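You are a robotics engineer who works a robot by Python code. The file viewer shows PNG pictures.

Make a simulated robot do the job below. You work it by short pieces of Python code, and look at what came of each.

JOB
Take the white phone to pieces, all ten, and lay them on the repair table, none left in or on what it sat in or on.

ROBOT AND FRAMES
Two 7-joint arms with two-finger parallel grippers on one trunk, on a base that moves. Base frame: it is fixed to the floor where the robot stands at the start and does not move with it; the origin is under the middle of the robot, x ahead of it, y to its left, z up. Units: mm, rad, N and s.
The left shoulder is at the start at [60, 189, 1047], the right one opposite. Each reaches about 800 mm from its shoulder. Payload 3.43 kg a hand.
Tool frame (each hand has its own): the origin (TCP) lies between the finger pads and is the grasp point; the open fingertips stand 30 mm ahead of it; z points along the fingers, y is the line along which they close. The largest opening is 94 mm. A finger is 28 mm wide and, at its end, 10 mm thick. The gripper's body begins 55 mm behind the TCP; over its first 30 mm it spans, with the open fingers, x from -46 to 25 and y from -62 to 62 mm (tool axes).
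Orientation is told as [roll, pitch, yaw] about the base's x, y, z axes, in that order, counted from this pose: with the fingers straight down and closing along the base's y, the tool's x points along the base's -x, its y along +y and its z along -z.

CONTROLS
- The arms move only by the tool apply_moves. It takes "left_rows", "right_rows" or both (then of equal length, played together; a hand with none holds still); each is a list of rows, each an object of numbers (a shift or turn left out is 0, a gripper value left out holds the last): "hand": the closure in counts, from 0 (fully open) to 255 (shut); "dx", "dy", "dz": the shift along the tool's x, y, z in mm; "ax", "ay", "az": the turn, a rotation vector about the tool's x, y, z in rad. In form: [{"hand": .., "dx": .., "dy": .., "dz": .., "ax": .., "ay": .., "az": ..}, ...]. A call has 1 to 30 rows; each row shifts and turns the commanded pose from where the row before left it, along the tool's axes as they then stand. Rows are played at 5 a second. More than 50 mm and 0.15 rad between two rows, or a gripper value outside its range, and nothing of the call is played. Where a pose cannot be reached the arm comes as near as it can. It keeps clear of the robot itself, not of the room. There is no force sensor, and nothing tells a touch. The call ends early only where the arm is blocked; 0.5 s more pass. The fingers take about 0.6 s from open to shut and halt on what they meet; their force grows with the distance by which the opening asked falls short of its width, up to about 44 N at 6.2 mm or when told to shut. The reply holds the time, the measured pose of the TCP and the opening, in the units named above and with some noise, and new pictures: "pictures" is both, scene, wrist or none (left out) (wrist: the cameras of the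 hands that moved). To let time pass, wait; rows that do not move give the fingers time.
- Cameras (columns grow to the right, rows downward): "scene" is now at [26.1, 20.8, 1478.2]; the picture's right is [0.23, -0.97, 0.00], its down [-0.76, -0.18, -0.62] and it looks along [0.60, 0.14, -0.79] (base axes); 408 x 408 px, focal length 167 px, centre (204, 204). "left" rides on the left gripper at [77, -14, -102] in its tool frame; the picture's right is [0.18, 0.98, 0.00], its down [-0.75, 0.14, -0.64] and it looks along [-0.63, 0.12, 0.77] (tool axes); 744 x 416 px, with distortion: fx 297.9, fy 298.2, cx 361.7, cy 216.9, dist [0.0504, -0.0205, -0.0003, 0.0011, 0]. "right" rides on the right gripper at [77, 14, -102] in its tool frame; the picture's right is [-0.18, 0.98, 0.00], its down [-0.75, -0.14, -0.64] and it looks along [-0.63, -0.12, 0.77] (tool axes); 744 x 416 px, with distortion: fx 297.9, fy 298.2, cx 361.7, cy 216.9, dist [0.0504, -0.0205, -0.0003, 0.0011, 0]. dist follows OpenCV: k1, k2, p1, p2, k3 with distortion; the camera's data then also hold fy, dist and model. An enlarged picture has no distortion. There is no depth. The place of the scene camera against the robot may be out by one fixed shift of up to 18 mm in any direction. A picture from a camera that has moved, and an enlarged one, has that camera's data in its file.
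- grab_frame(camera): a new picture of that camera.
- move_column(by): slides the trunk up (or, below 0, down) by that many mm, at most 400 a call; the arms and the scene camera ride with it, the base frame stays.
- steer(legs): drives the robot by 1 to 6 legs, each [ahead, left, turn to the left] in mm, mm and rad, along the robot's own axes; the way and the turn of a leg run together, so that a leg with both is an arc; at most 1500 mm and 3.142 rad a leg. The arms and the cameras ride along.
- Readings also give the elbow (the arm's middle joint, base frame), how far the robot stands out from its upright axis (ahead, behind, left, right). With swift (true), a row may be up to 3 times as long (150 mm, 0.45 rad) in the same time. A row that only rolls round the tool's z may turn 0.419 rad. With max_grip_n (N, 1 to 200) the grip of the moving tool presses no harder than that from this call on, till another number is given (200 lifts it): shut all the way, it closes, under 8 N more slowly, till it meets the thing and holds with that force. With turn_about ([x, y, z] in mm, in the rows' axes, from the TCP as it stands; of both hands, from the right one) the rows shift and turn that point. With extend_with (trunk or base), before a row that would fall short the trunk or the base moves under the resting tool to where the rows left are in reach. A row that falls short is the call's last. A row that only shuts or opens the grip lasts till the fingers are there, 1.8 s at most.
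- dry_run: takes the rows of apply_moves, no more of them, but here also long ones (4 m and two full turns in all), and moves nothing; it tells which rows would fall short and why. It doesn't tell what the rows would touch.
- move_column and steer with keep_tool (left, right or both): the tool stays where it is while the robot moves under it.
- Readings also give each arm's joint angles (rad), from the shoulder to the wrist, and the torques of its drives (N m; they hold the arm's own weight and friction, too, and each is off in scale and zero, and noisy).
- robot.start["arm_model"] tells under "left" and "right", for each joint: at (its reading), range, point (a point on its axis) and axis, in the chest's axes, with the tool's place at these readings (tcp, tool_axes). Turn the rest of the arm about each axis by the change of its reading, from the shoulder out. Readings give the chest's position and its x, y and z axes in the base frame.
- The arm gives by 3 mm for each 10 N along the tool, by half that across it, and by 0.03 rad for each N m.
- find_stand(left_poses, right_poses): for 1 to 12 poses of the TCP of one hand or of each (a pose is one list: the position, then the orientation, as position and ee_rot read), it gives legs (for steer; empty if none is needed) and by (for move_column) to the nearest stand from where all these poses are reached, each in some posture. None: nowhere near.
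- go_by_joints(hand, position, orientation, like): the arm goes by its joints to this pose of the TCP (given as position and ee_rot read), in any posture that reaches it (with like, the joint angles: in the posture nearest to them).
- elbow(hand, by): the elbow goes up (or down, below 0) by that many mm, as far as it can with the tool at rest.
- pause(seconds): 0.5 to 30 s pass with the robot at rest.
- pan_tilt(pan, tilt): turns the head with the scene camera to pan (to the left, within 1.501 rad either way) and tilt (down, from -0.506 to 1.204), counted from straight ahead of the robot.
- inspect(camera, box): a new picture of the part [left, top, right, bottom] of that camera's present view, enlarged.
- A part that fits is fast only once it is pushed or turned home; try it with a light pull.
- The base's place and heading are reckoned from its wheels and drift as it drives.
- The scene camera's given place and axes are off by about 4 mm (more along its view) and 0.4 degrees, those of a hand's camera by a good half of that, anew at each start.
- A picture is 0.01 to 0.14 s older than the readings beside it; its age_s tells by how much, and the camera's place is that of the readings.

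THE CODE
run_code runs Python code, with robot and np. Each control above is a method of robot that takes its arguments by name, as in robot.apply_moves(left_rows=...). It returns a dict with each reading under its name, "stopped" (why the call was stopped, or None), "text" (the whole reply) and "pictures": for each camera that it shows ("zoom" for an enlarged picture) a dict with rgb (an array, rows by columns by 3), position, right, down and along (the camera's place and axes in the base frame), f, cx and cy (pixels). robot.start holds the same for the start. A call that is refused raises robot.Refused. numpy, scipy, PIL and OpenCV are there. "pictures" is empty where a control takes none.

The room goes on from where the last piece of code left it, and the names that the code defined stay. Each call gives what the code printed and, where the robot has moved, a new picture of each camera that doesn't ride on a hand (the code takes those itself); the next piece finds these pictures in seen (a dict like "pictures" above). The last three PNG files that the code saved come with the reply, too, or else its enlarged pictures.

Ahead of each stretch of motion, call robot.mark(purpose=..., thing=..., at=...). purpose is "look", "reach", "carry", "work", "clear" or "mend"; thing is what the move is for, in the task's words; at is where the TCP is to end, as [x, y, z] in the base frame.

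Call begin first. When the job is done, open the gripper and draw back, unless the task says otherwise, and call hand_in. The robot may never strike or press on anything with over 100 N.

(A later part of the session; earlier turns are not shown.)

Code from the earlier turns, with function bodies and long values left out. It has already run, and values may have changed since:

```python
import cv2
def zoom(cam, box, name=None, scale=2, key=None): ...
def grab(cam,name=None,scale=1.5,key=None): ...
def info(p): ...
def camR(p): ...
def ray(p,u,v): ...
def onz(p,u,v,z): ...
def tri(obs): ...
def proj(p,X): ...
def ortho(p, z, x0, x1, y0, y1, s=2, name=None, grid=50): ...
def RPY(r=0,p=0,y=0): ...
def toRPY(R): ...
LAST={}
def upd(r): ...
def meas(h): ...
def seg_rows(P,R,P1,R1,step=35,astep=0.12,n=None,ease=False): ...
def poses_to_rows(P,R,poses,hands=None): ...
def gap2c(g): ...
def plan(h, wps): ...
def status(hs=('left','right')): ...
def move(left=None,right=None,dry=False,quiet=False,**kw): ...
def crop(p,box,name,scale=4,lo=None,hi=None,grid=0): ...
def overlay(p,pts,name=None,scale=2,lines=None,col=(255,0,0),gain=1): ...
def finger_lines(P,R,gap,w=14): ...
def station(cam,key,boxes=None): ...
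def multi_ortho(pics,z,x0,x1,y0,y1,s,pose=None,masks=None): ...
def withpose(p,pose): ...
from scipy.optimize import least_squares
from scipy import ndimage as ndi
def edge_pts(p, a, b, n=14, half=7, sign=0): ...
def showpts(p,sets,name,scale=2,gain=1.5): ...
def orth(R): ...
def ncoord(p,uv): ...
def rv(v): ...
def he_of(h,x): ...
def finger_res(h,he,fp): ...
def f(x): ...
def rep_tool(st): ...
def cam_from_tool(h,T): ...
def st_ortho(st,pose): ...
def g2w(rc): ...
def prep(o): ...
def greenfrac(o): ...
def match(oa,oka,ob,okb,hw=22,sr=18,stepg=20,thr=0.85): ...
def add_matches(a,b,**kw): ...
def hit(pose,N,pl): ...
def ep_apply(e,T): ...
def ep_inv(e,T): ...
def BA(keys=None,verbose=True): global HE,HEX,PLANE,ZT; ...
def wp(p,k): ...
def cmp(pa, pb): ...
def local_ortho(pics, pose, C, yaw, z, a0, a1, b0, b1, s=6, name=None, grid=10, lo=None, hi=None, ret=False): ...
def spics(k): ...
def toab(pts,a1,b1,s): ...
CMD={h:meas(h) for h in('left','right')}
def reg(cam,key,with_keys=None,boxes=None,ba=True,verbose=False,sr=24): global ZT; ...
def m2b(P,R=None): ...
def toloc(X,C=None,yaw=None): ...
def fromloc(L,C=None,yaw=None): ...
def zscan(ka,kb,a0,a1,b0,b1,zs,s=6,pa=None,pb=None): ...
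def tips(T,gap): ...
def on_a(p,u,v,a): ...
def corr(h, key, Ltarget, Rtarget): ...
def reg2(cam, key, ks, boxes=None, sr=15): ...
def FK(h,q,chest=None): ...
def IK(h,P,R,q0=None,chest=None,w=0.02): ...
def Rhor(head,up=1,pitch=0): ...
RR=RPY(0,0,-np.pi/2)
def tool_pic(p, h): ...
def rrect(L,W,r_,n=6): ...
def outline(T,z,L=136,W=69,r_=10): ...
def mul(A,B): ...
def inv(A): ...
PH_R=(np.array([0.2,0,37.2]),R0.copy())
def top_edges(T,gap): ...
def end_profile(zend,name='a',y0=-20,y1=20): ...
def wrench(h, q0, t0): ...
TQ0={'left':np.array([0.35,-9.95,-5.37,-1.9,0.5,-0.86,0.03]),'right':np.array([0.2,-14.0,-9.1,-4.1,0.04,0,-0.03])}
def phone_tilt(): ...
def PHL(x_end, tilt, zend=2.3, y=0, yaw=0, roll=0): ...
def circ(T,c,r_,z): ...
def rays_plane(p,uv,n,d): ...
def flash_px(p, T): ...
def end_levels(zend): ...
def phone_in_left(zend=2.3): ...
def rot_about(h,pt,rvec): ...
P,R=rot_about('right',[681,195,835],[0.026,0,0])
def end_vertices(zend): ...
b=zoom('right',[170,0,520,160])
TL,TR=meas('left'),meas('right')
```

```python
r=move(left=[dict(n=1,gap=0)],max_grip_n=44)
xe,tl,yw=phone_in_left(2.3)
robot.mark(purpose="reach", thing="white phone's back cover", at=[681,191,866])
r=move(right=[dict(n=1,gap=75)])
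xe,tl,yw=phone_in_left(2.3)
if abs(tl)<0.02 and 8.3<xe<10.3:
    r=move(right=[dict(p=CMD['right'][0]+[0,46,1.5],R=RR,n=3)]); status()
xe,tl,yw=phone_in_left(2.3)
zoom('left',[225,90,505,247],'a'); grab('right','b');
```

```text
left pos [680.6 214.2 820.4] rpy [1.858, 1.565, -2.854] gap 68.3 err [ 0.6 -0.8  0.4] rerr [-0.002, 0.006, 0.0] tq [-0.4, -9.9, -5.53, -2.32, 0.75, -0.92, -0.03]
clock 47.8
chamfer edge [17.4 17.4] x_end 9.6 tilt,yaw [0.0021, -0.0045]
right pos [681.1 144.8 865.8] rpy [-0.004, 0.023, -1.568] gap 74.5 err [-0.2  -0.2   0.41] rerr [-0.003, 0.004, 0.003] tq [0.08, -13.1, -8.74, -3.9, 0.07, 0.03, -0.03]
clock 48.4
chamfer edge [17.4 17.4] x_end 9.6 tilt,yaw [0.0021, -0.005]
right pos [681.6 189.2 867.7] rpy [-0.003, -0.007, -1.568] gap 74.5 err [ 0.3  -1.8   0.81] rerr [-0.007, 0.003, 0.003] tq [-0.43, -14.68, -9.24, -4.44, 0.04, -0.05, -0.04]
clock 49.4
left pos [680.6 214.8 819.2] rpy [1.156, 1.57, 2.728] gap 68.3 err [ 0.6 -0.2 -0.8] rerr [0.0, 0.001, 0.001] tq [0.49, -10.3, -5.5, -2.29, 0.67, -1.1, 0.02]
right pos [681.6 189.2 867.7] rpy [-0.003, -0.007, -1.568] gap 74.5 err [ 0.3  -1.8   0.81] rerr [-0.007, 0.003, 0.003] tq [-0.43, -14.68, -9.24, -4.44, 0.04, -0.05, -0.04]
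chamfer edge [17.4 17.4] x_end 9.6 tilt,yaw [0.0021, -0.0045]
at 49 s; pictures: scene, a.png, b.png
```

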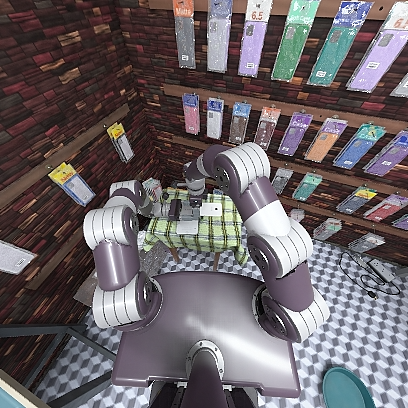

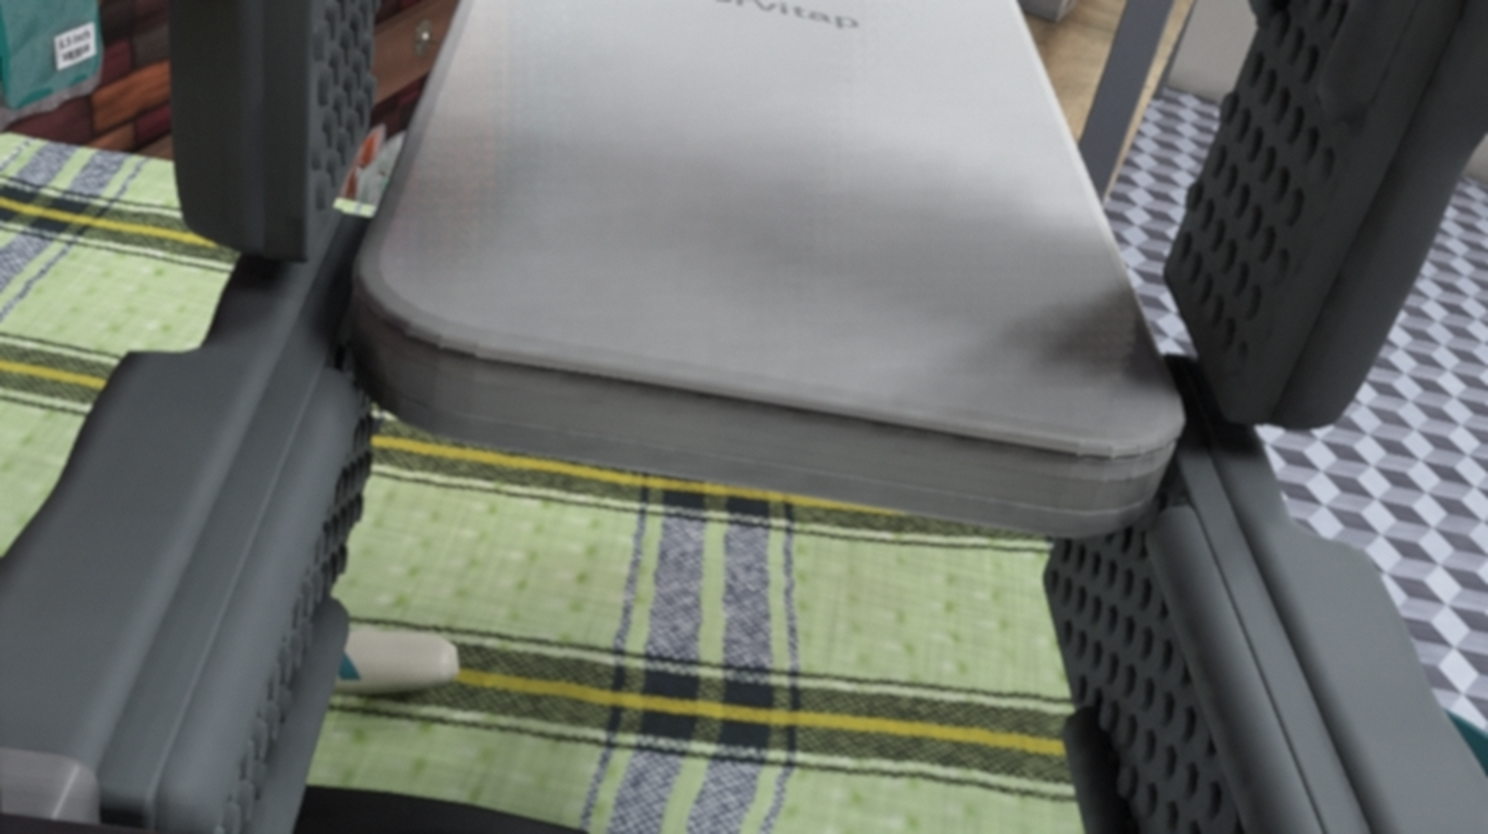

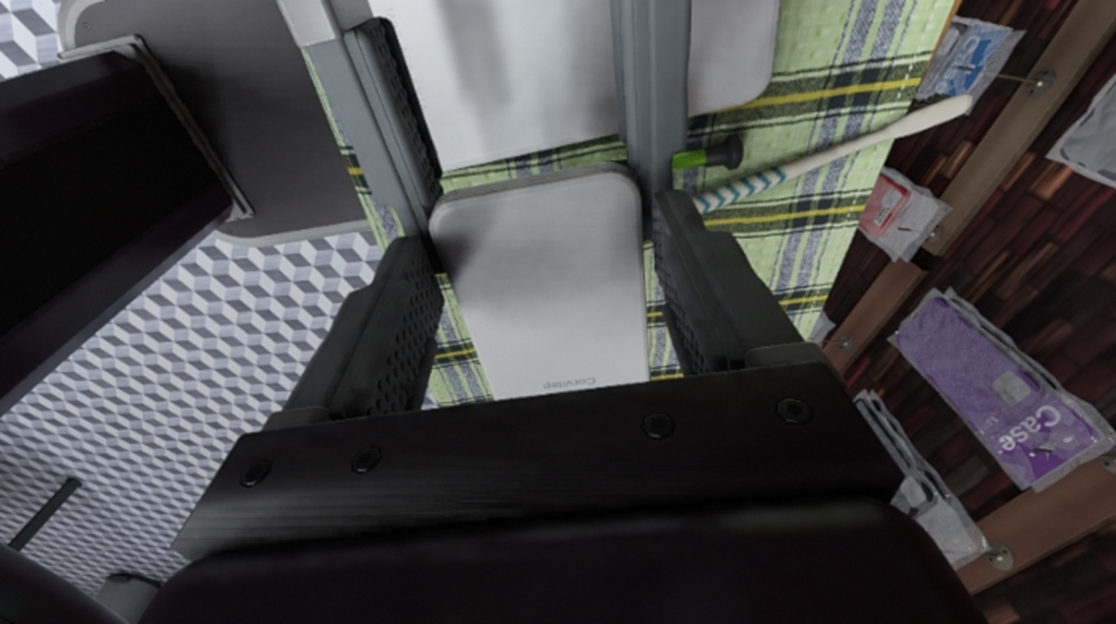

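```python
pa=tool_pic(zoom('left',[225,90,505,247]),'left'); pb=tool_pic(zoom('right',[260,95,460,207]),'right')
def TLR_read():
    a=grab('left'); b=grab('right')
    Ta=rep_tool(dict(frame=a,cam='left')); Tb=rep_tool(dict(frame=b,cam='right'))
    TL,TR=meas('left'),meas('right')
    return mul(inv(((Ta[0]+TL[0])/2,Ta[1])),((Tb[0]+TR[0])/2,Tb[1]))
T0=TLR_read(); print(T0[0])
Tp=PHL(9.55,0.002,2.4,0,-0.0045)
overlay(pa,None,'a',2,finger_lines(*T0,74.5,13.6),gain=1.8)
Tpr=mul(inv(T0),Tp)
overlay(pb,None,'b',2,[outline(Tpr,9.3,132,65,8),outline(Tpr,0.0)],gain=1.5);
```

```text
[48.38  0.04 25.68]
at 49 s; pictures: a.png, b.png
```

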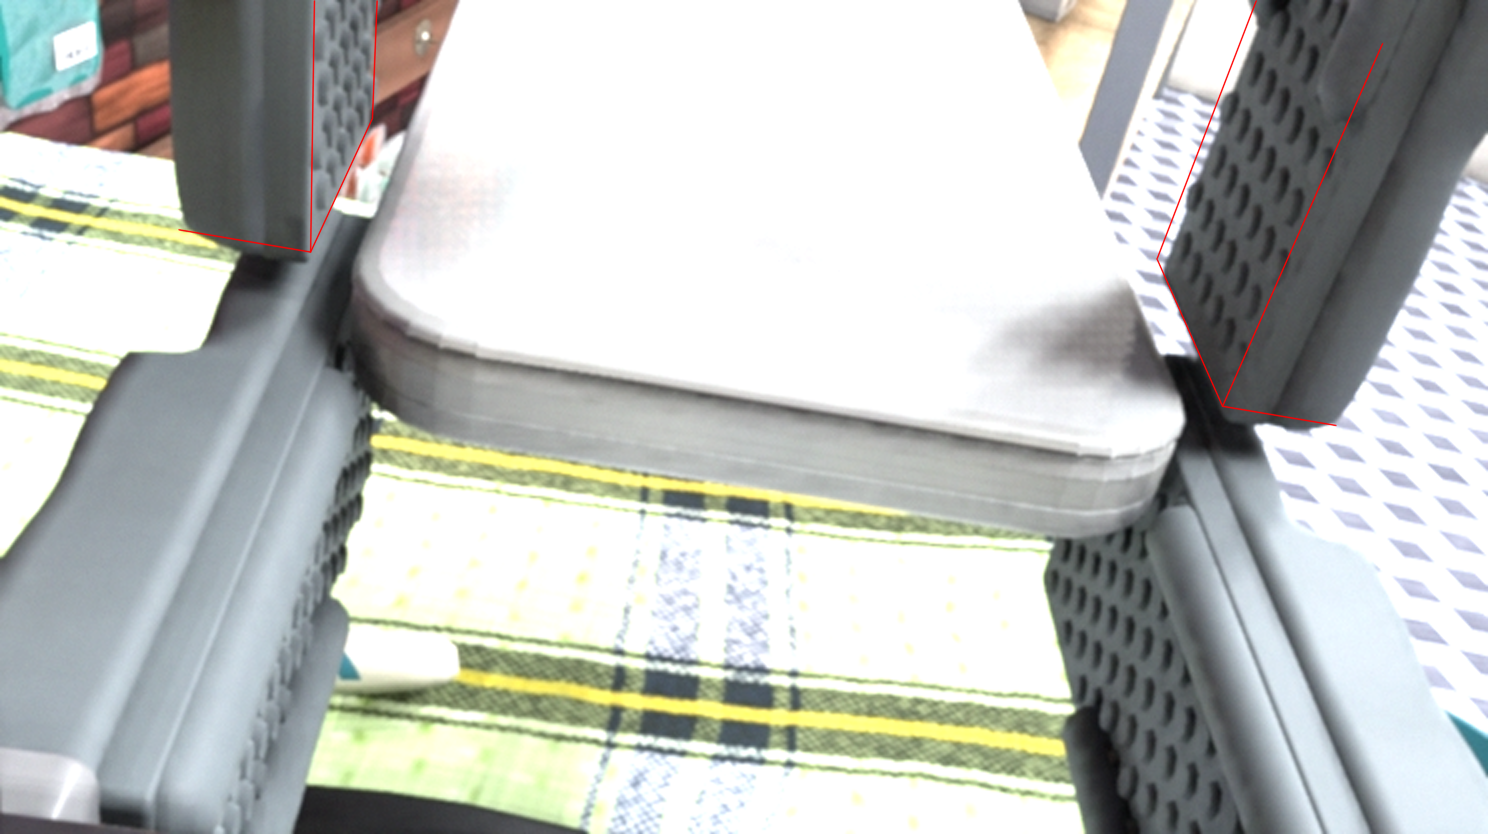

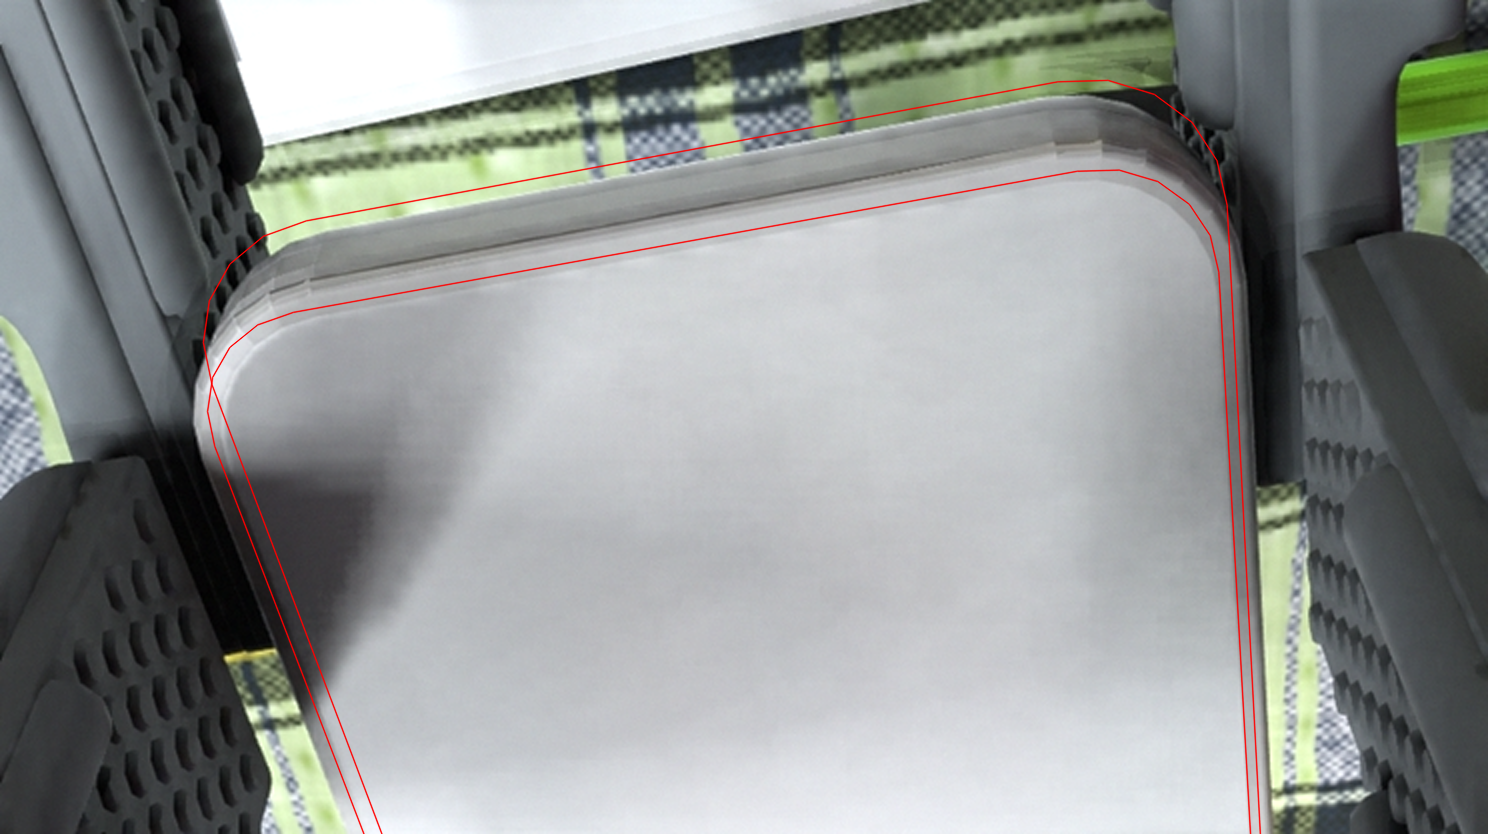

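```python
r=move(right=[dict(d=[0,1.0,-1.6],n=1)])
def check_rel(dx=0):
    pa=tool_pic(zoom('left',[225,90,505,247]),'left'); pb=tool_pic(zoom('right',[260,95,460,207]),'right')
    T0=TLR_read(); T0=(T0[0]+[dx,0,0],T0[1]); print(T0[0])
    overlay(pa,None,'a',2,finger_lines(*T0,LAST['right_finger_gap']+0.6,13.6),gain=1.8)
    Tpr=mul(inv(T0),Tp)
    overlay(pb,None,'b',2,[outline(Tpr,9.3,132,65,8)],gain=1.5);
check_rel(-1.0)
```

```text
right pos [679.4 190.7 865.6] rpy [0.0, -0.002, -1.57] gap 74.5 err [-1.9  -1.3   0.31] rerr [-0.002, -0.0, 0.001] tq [-0.28, -14.18, -8.89, -4.14, 0.0, -0.08, 0.0]
clock 49.9
[45.93  0.75 23.86]
at 50 s; pictures: scene, a.png, b.png
```

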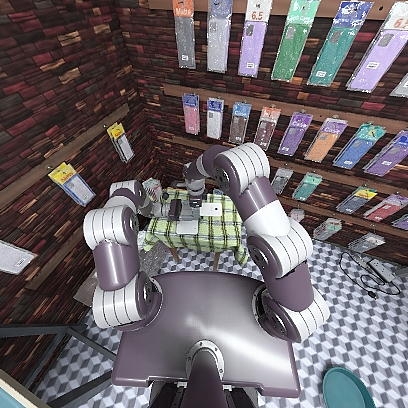

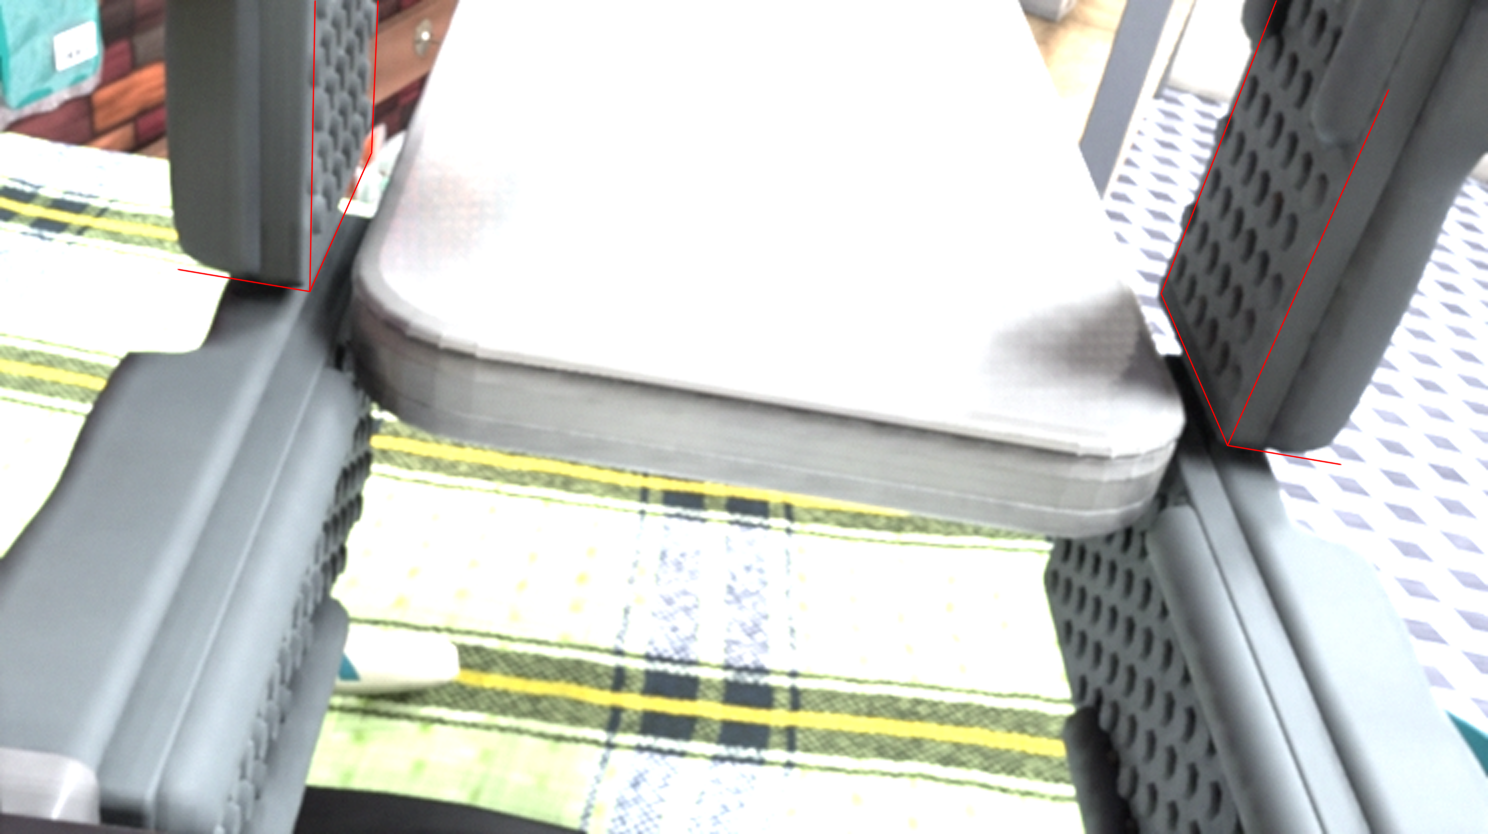

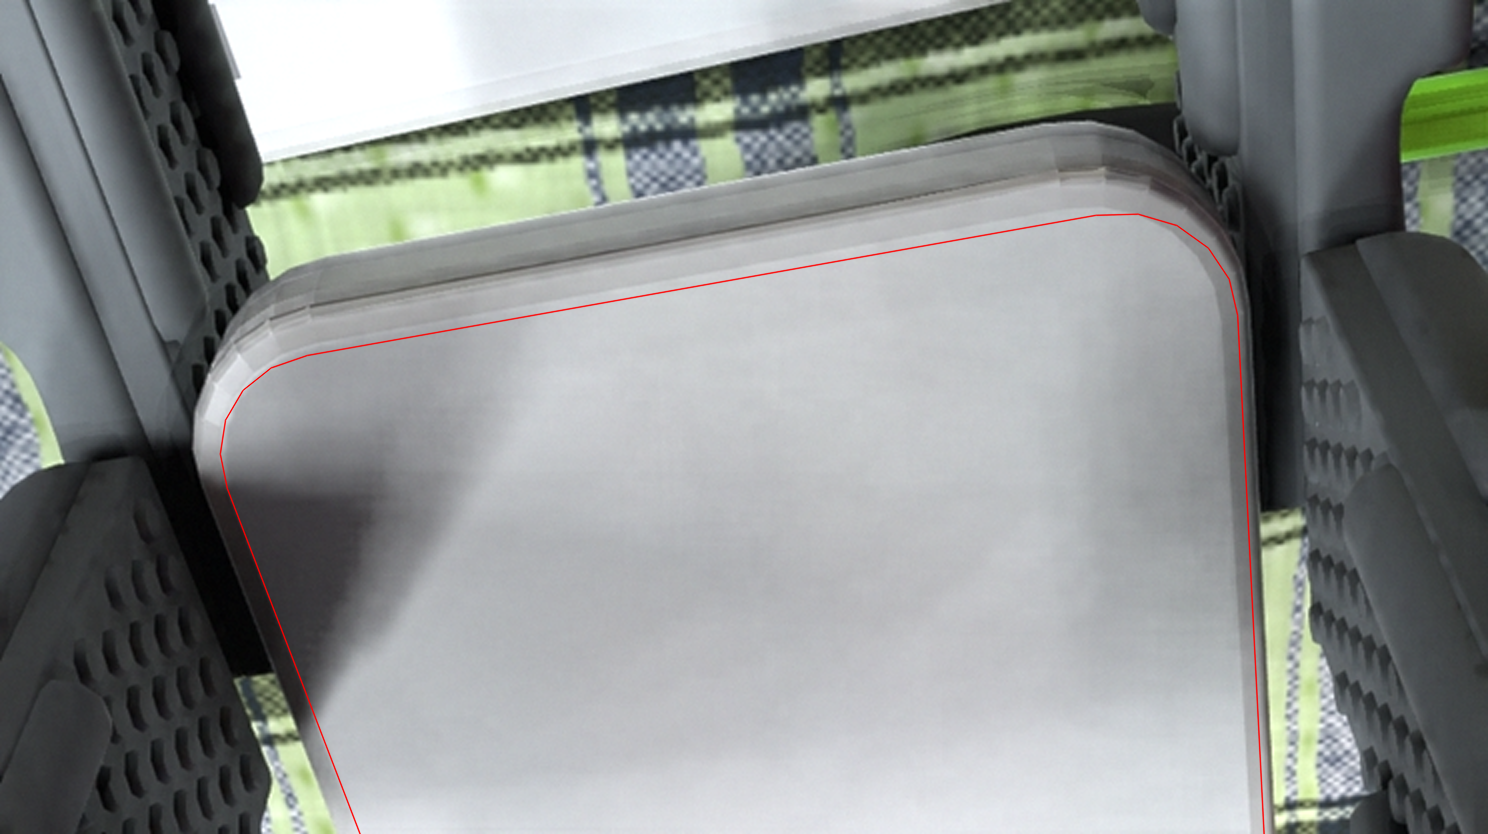

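```python
robot.mark(purpose="work", thing="white phone's back cover", at=[680,191,876])
r=move(right=[dict(d=[0,0,-0.4],n=1),dict(n=1,gap=0)],max_grip_n=36)
print(TLR_read()[0])
r=move(right=[dict(d=[0,0,6],n=5)]); status()
print({h:wrench(h,None,TQ0[h]) for h in TQ0})
end_profile(2.3,'c')
check_rel(-1.0)
```

```text
right pos [679.4 190.9 865.9] rpy [-0.002, -0.002, -1.57] gap 68.5 err [-1.9  -1.1   1.01] rerr [-0.002, 0.002, 0.001] tq [-0.05, -14.03, -8.63, -3.63, 0.01, -0.08, -0.01]
clock 50.9
[46.44  1.   24.08]
right pos [679.9 192.6 867. ] rpy [0.001, -0.006, -1.571] gap 68.5 err [-1.4   0.6  -3.89] rerr [-0.006, -0.001, -0.0] tq [-0.01, -17.26, -11.26, -5.04, 0.2, 0.72, -0.08]
clock 52.4
left pos [678.6 214.3 821.8] rpy [3.1, 1.567, -1.61] gap 68.3 err [-1.4 -0.7  1.8] rerr [-0.004, 0.0, 0.002] tq [0.67, -8.86, -4.77, -2.02, 0.93, 0.46, 0.12]
right pos [679.9 192.6 867. ] rpy [0.001, -0.006, -1.571] gap 68.5 err [-1.4   0.6  -3.89] rerr [-0.006, -0.001, -0.0] tq [-0.01, -17.26, -11.26, -5.04, 0.2, 0.72, -0.08]
{'left': array([ 2.51, -0.68, -4.96,  0.11,  0.09,  0.29]), 'right': array([-1.86, -0.67,  8.75, -0.01,  0.36,  0.04])}
[(17.0, 28), (16.8, 48), (16.6, 67), (16.4, 79), (16.2, 87), (16.0, 95), (15.8, 101), (15.6, 104), (15.4, 106), (15.2, 105), (15.0, 105), (14.8, 106), (14.6, 106), (14.4, 107), (14.2, 107), (14.0, 106), (13.8, 107), (13.6, 107), (13.4, 106), (13.2, 106), (13.0, 106), (12.8, 106), (12.6, 106), (12.4, 106), (12.2, 103), (12.0, 94), (11.8, 86), (11.6, 90), (11.4, 94), (11.2, 97), (11.0, 98), (10.8, 100), (10.6, 100), (10.4, 100), (10.2, 103), (10.0, 107), (9.8, 114), (9.6, 177), (9.4, 181), (9.2, 115), (9.0, 88), (8.8, 89), (8.6, 90), (8.4, 89), (8.2, 86), (8.0, 87), (7.8, 93), (7.6, 130), (7.4, 150), (7.2, 150)]
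[(17.0, 26), (16.8, 44), (16.6, 61), (16.4, 71), (16.2, 81), (16.0, 88), (15.8, 94), (15.6, 98), (15.4, 101), (15.2, 103), (15.0, 105), (14.8, 107), (14.6, 107), (14.4, 106), (14.2, 107), (14.0, 107), (13.8, 107), (13.6, 107), (13.4, 106), (13.2, 106), (13.0, 106), (12.8, 106), (12.6, 106), (12.4, 106), (12.2, 104), (12.0, 103), (11.8, 90), (11.6, 92), (11.4, 93), (11.2, 95), (11.0, 100), (10.8, 104), (10.6, 105), (10.4, 104), (10.2, 106), (10.0, 110), (9.8, 119), (9.6, 131), (9.4, 112), (9.2, 121), (9.0, 128), (8.8, 128), (8.6, 121), (8.4, 113), (8.2, 101), (8.0, 94), (7.8, 91), (7.6, 88), (7.4, 88), (7.2, 91)]
[44.75  0.26 22.9 ]
at 52 s; pictures: scene, c.png, a.png, b.png
```

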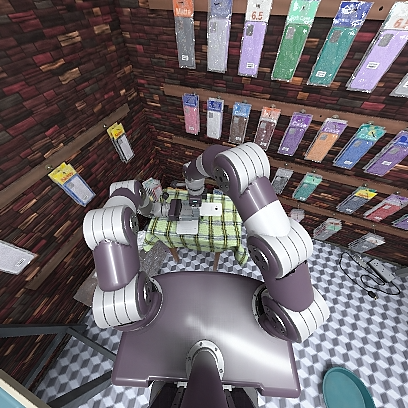

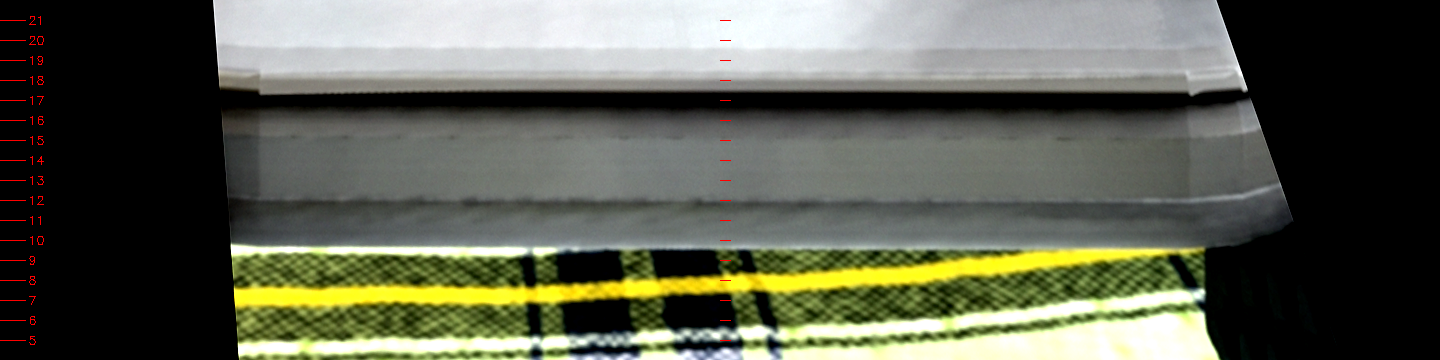

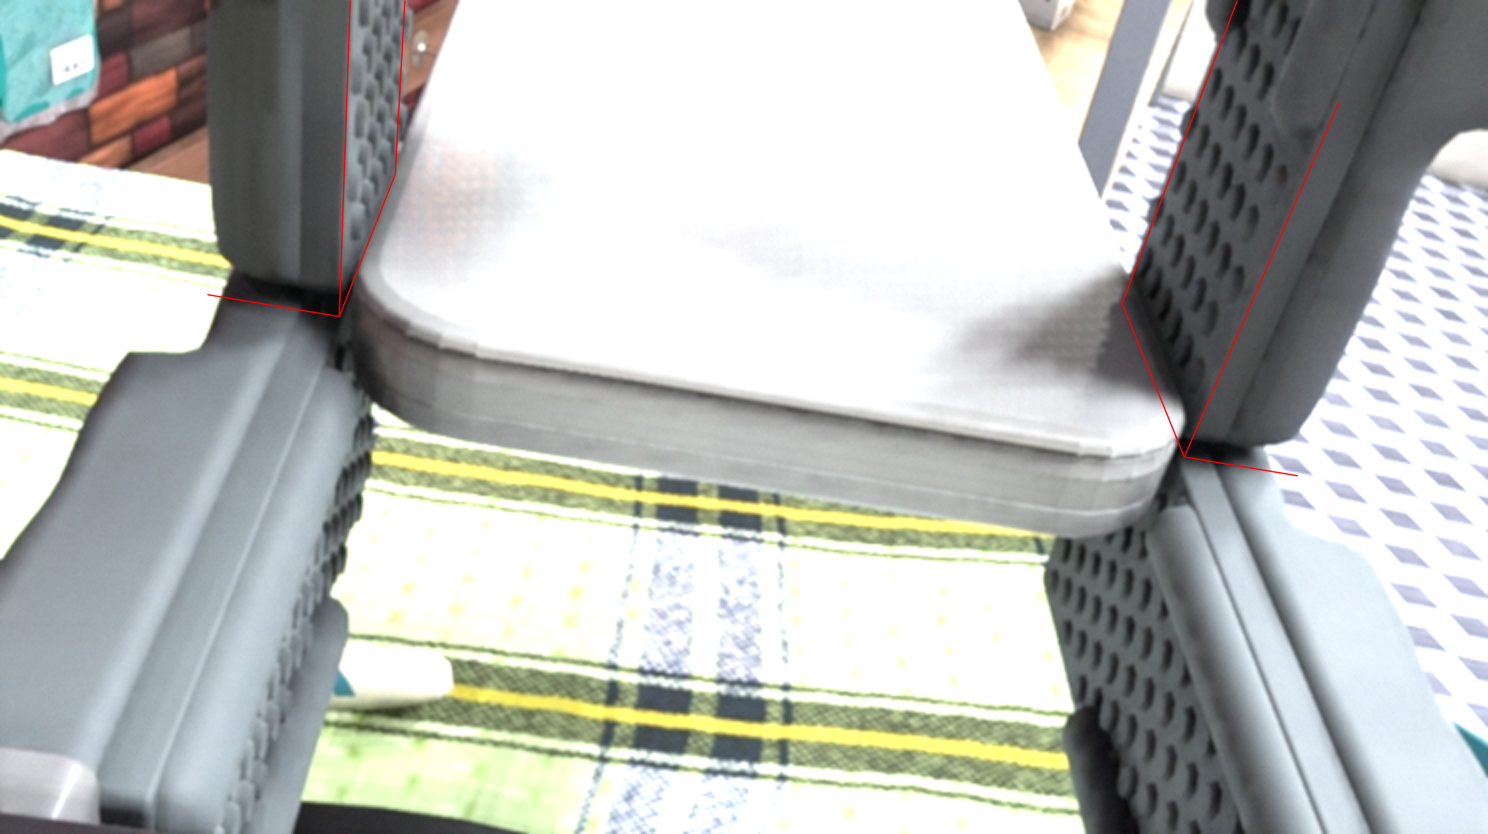

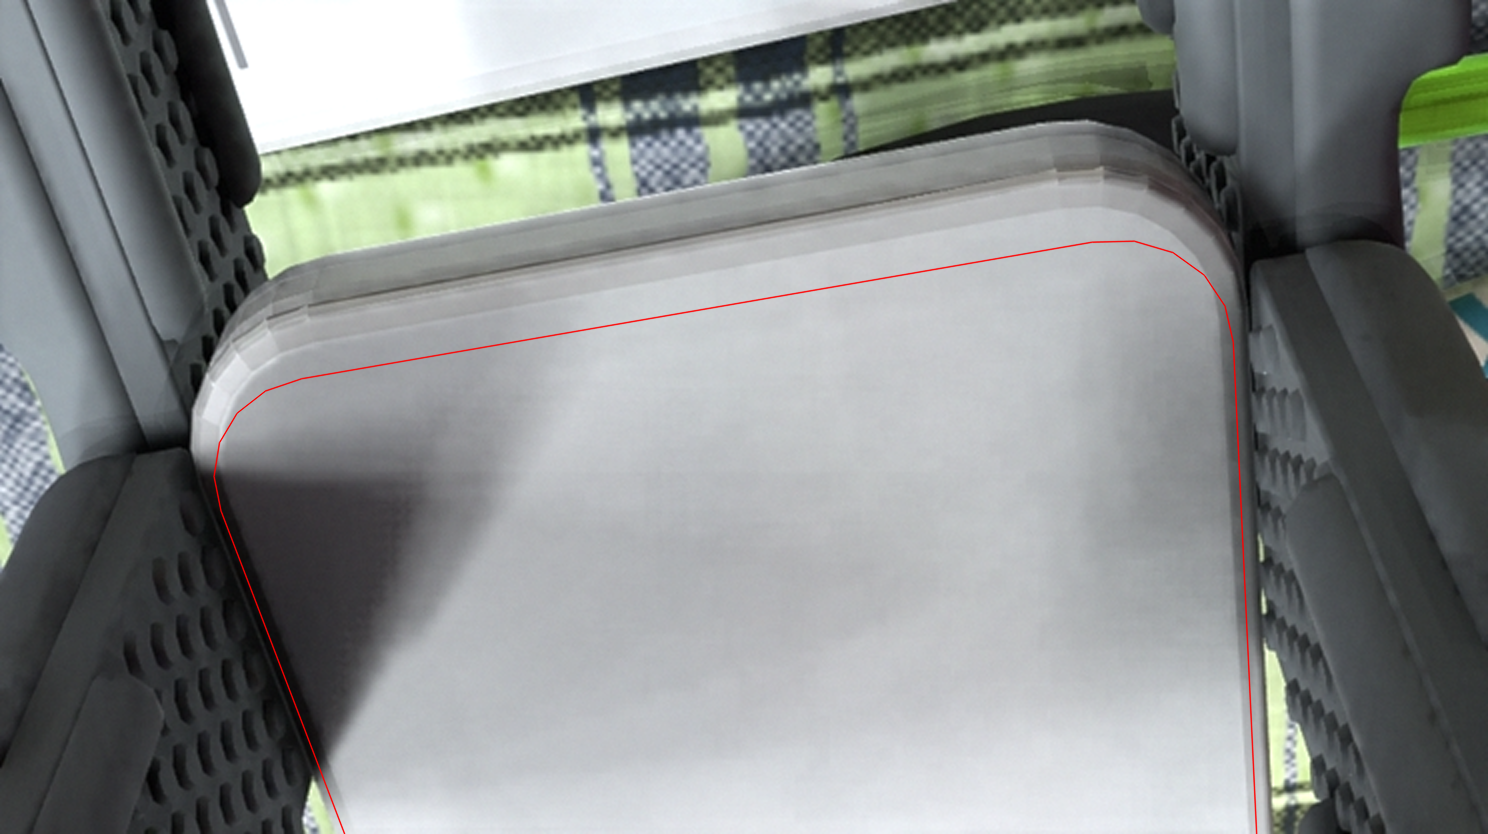

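```python
r=move(right=[dict(d=[0,0,5],n=5)]); status()
print({h:wrench(h,None,TQ0[h]) for h in TQ0})
zoom('left',[225,60,505,247],'a'); zoom('right',[260,95,460,207],'b');
```

```text
right pos [680.1 191.3 869.2] rpy [0.001, -0.008, -1.571] gap 68.5 err [-1.2  -0.7  -6.69] rerr [-0.008, -0.001, -0.0] tq [0.28, -20.54, -12.98, -5.49, 0.11, 0.93, -0.11]
clock 53.7
left pos [679.8 215.1 823.6] rpy [3.117, 1.564, -1.595] gap 68.3 err [-0.2  0.1  3.6] rerr [-0.007, 0.0, 0.0] tq [1.65, -7.41, -3.8, -1.99, 0.51, 1.35, -0.01]
right pos [680.1 191.3 869.2] rpy [0.001, -0.008, -1.571] gap 68.5 err [-1.2  -0.7  -6.69] rerr [-0.008, -0.001, -0.0] tq [0.28, -20.54, -12.98, -5.49, 0.11, 0.93, -0.11]
{'left': array([ 2.14,  2.14, -9.8 ,  0.1 , -0.04,  0.23]), 'right': array([-4.57, -3.21, 15.63,  0.31, -0.06,  0.08])}
at 54 s; pictures: scene, a.png, b.png
```

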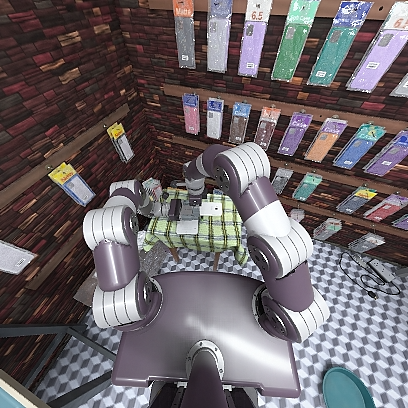

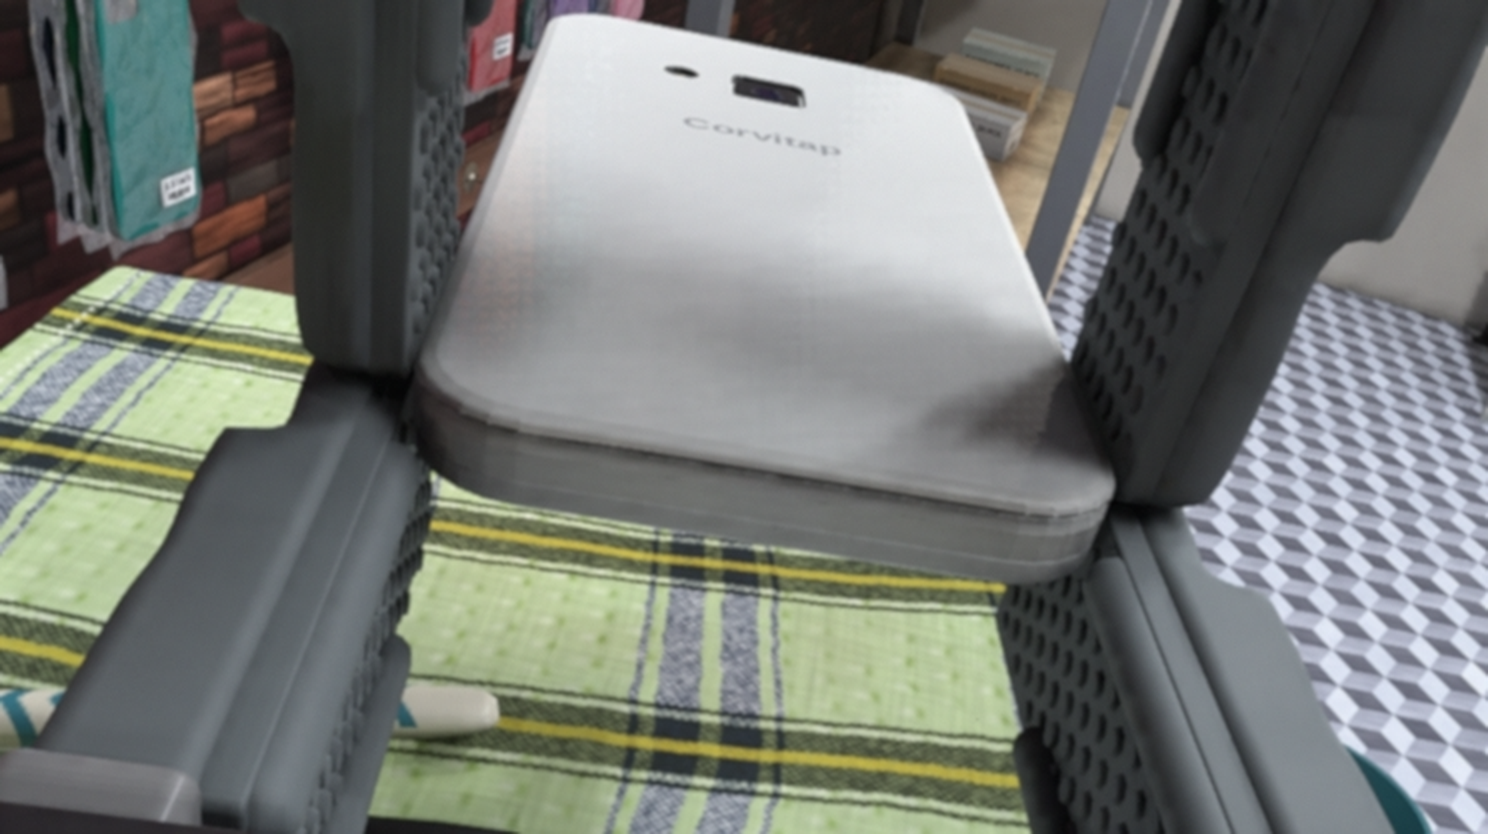

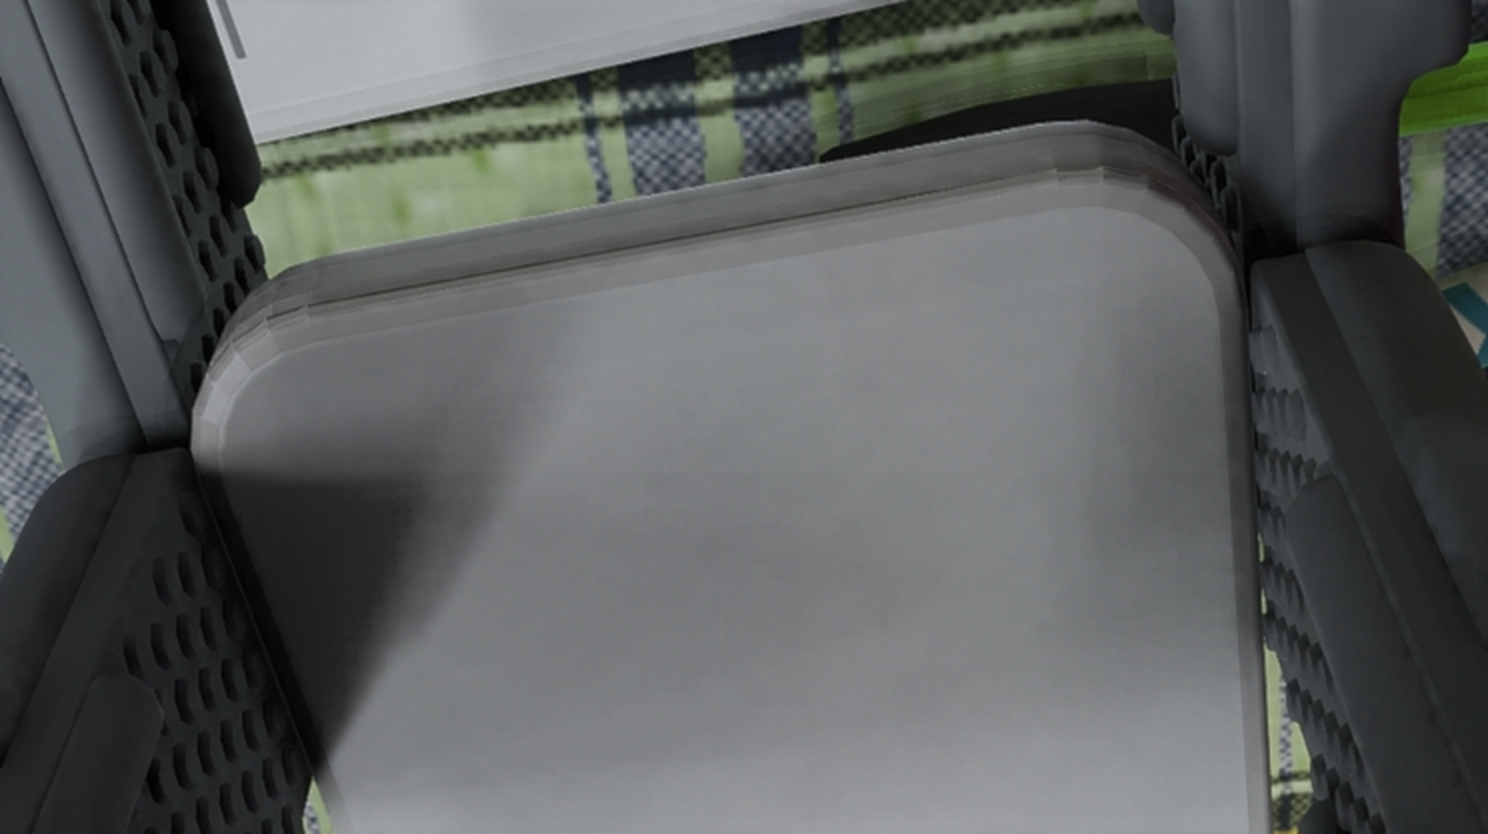

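```python
r=move(right=[dict(d=[0,0,6],n=6)]); status()
print({h:wrench(h,None,TQ0[h]) for h in TQ0})
zoom('left',[225,60,505,247],'a'); zoom('right',[260,95,460,207],'b');
```

```text
right pos [678.5 191.1 873.1] rpy [-0.002, -0.009, -1.57] gap 68.6 err [-2.8  -0.9  -8.79] rerr [-0.009, 0.002, 0.001] tq [-0.87, -23.29, -15.32, -6.8, 0.33, 1.36, -0.11]
clock 55.2
left pos [679.7 215.  825.6] rpy [-2.774, 1.552, -1.204] gap 68.3 err [-0.3  0.   5.6] rerr [-0.018, -0.007, -0.001] tq [1.93, -5.37, -2.99, -2.19, 0.29, 2.59, 0.14]
right pos [678.5 191.1 873.1] rpy [-0.002, -0.009, -1.57] gap 68.6 err [-2.8  -0.9  -8.79] rerr [-0.009, 0.002, 0.001] tq [-0.87, -23.29, -15.32, -6.8, 0.33, 1.36, -0.11]
{'left': array([  4.71,   3.05, -16.55,  -0.03,   0.1 ,  -0.11]), 'right': array([-5.82, -1.1 , 22.96, -0.06,  0.2 ,  0.08])}
at 55 s; pictures: scene, a.png, b.png
```

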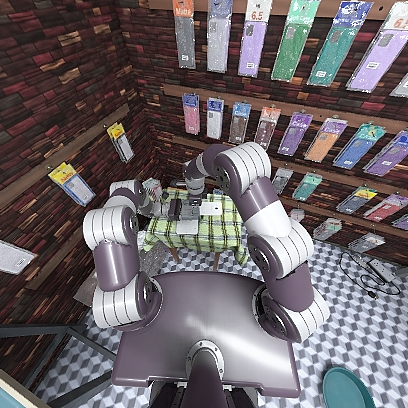

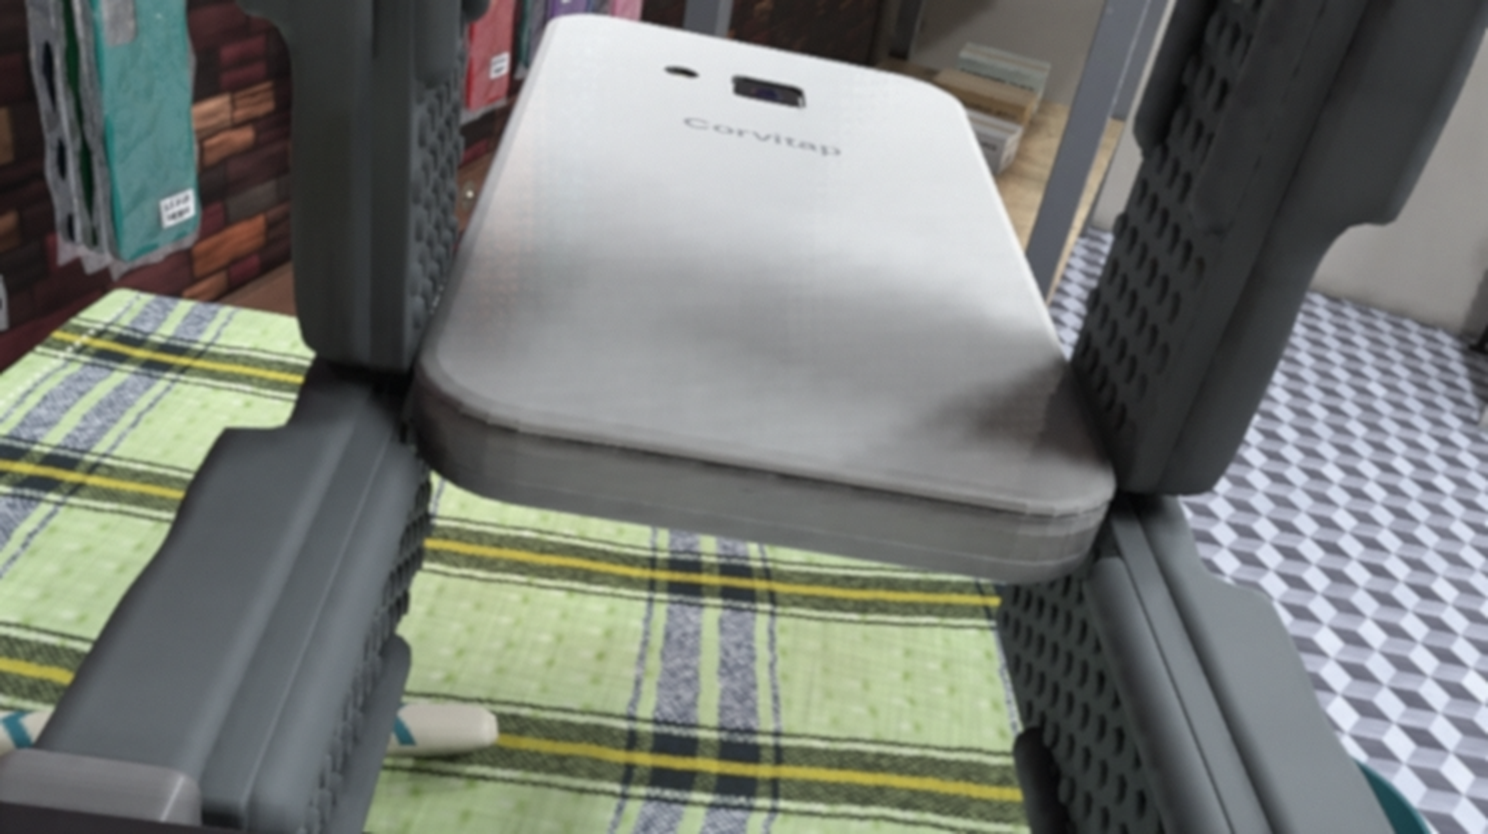

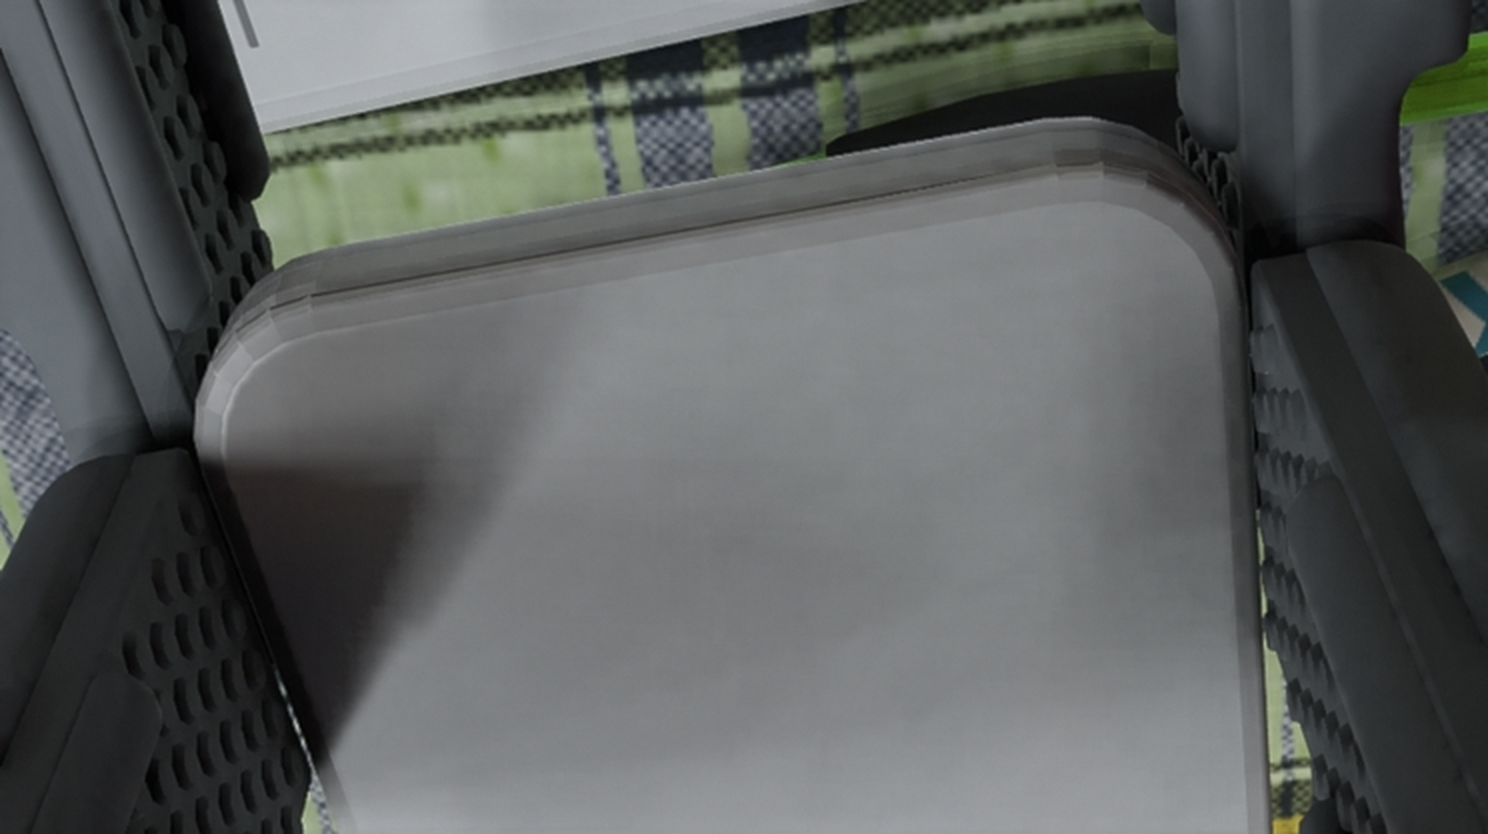

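```python
end_profile(2.3,'c')
a=zoom('left',[400,135,490,190],'a'); b=zoom('left',[260,110,350,165],'b')
crop(a,[0,0,744,417],'a',2,20,150); crop(b,[0,0,744,417],'b',2,20,150)
```

```text
[(17.0, 27), (16.8, 45), (16.6, 62), (16.4, 73), (16.2, 79), (16.0, 86), (15.8, 93), (15.6, 94), (15.4, 96), (15.2, 95), (15.0, 95), (14.8, 97), (14.6, 97), (14.4, 97), (14.2, 97), (14.0, 97), (13.8, 97), (13.6, 97), (13.4, 97), (13.2, 97), (13.0, 97), (12.8, 97), (12.6, 97), (12.4, 96), (12.2, 94), (12.0, 83), (11.8, 78), (11.6, 81), (11.4, 86), (11.2, 88), (11.0, 90), (10.8, 91), (10.6, 92), (10.4, 92), (10.2, 95), (10.0, 98), (9.8, 105), (9.6, 161), (9.4, 177), (9.2, 177), (9.0, 176), (8.8, 174), (8.6, 174), (8.4, 175), (8.2, 174), (8.0, 173), (7.8, 174), (7.6, 175), (7.4, 134), (7.2, 90)]
[(17.0, 26), (16.8, 41), (16.6, 57), (16.4, 67), (16.2, 74), (16.0, 81), (15.8, 86), (15.6, 89), (15.4, 91), (15.2, 93), (15.0, 97), (14.8, 99), (14.6, 100), (14.4, 99), (14.2, 99), (14.0, 99), (13.8, 99), (13.6, 100), (13.4, 99), (13.2, 99), (13.0, 99), (12.8, 98), (12.6, 99), (12.4, 98), (12.2, 97), (12.0, 93), (11.8, 81), (11.6, 82), (11.4, 84), (11.2, 87), (11.0, 93), (10.8, 95), (10.6, 96), (10.4, 95), (10.2, 97), (10.0, 101), (9.8, 108), (9.6, 131), (9.4, 138), (9.2, 135), (9.0, 130), (8.8, 129), (8.6, 128), (8.4, 119), (8.2, 100), (8.0, 87), (7.8, 81), (7.6, 78), (7.4, 80), (7.2, 87)]
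at 55 s; pictures: c.png, a.png, b.png
```

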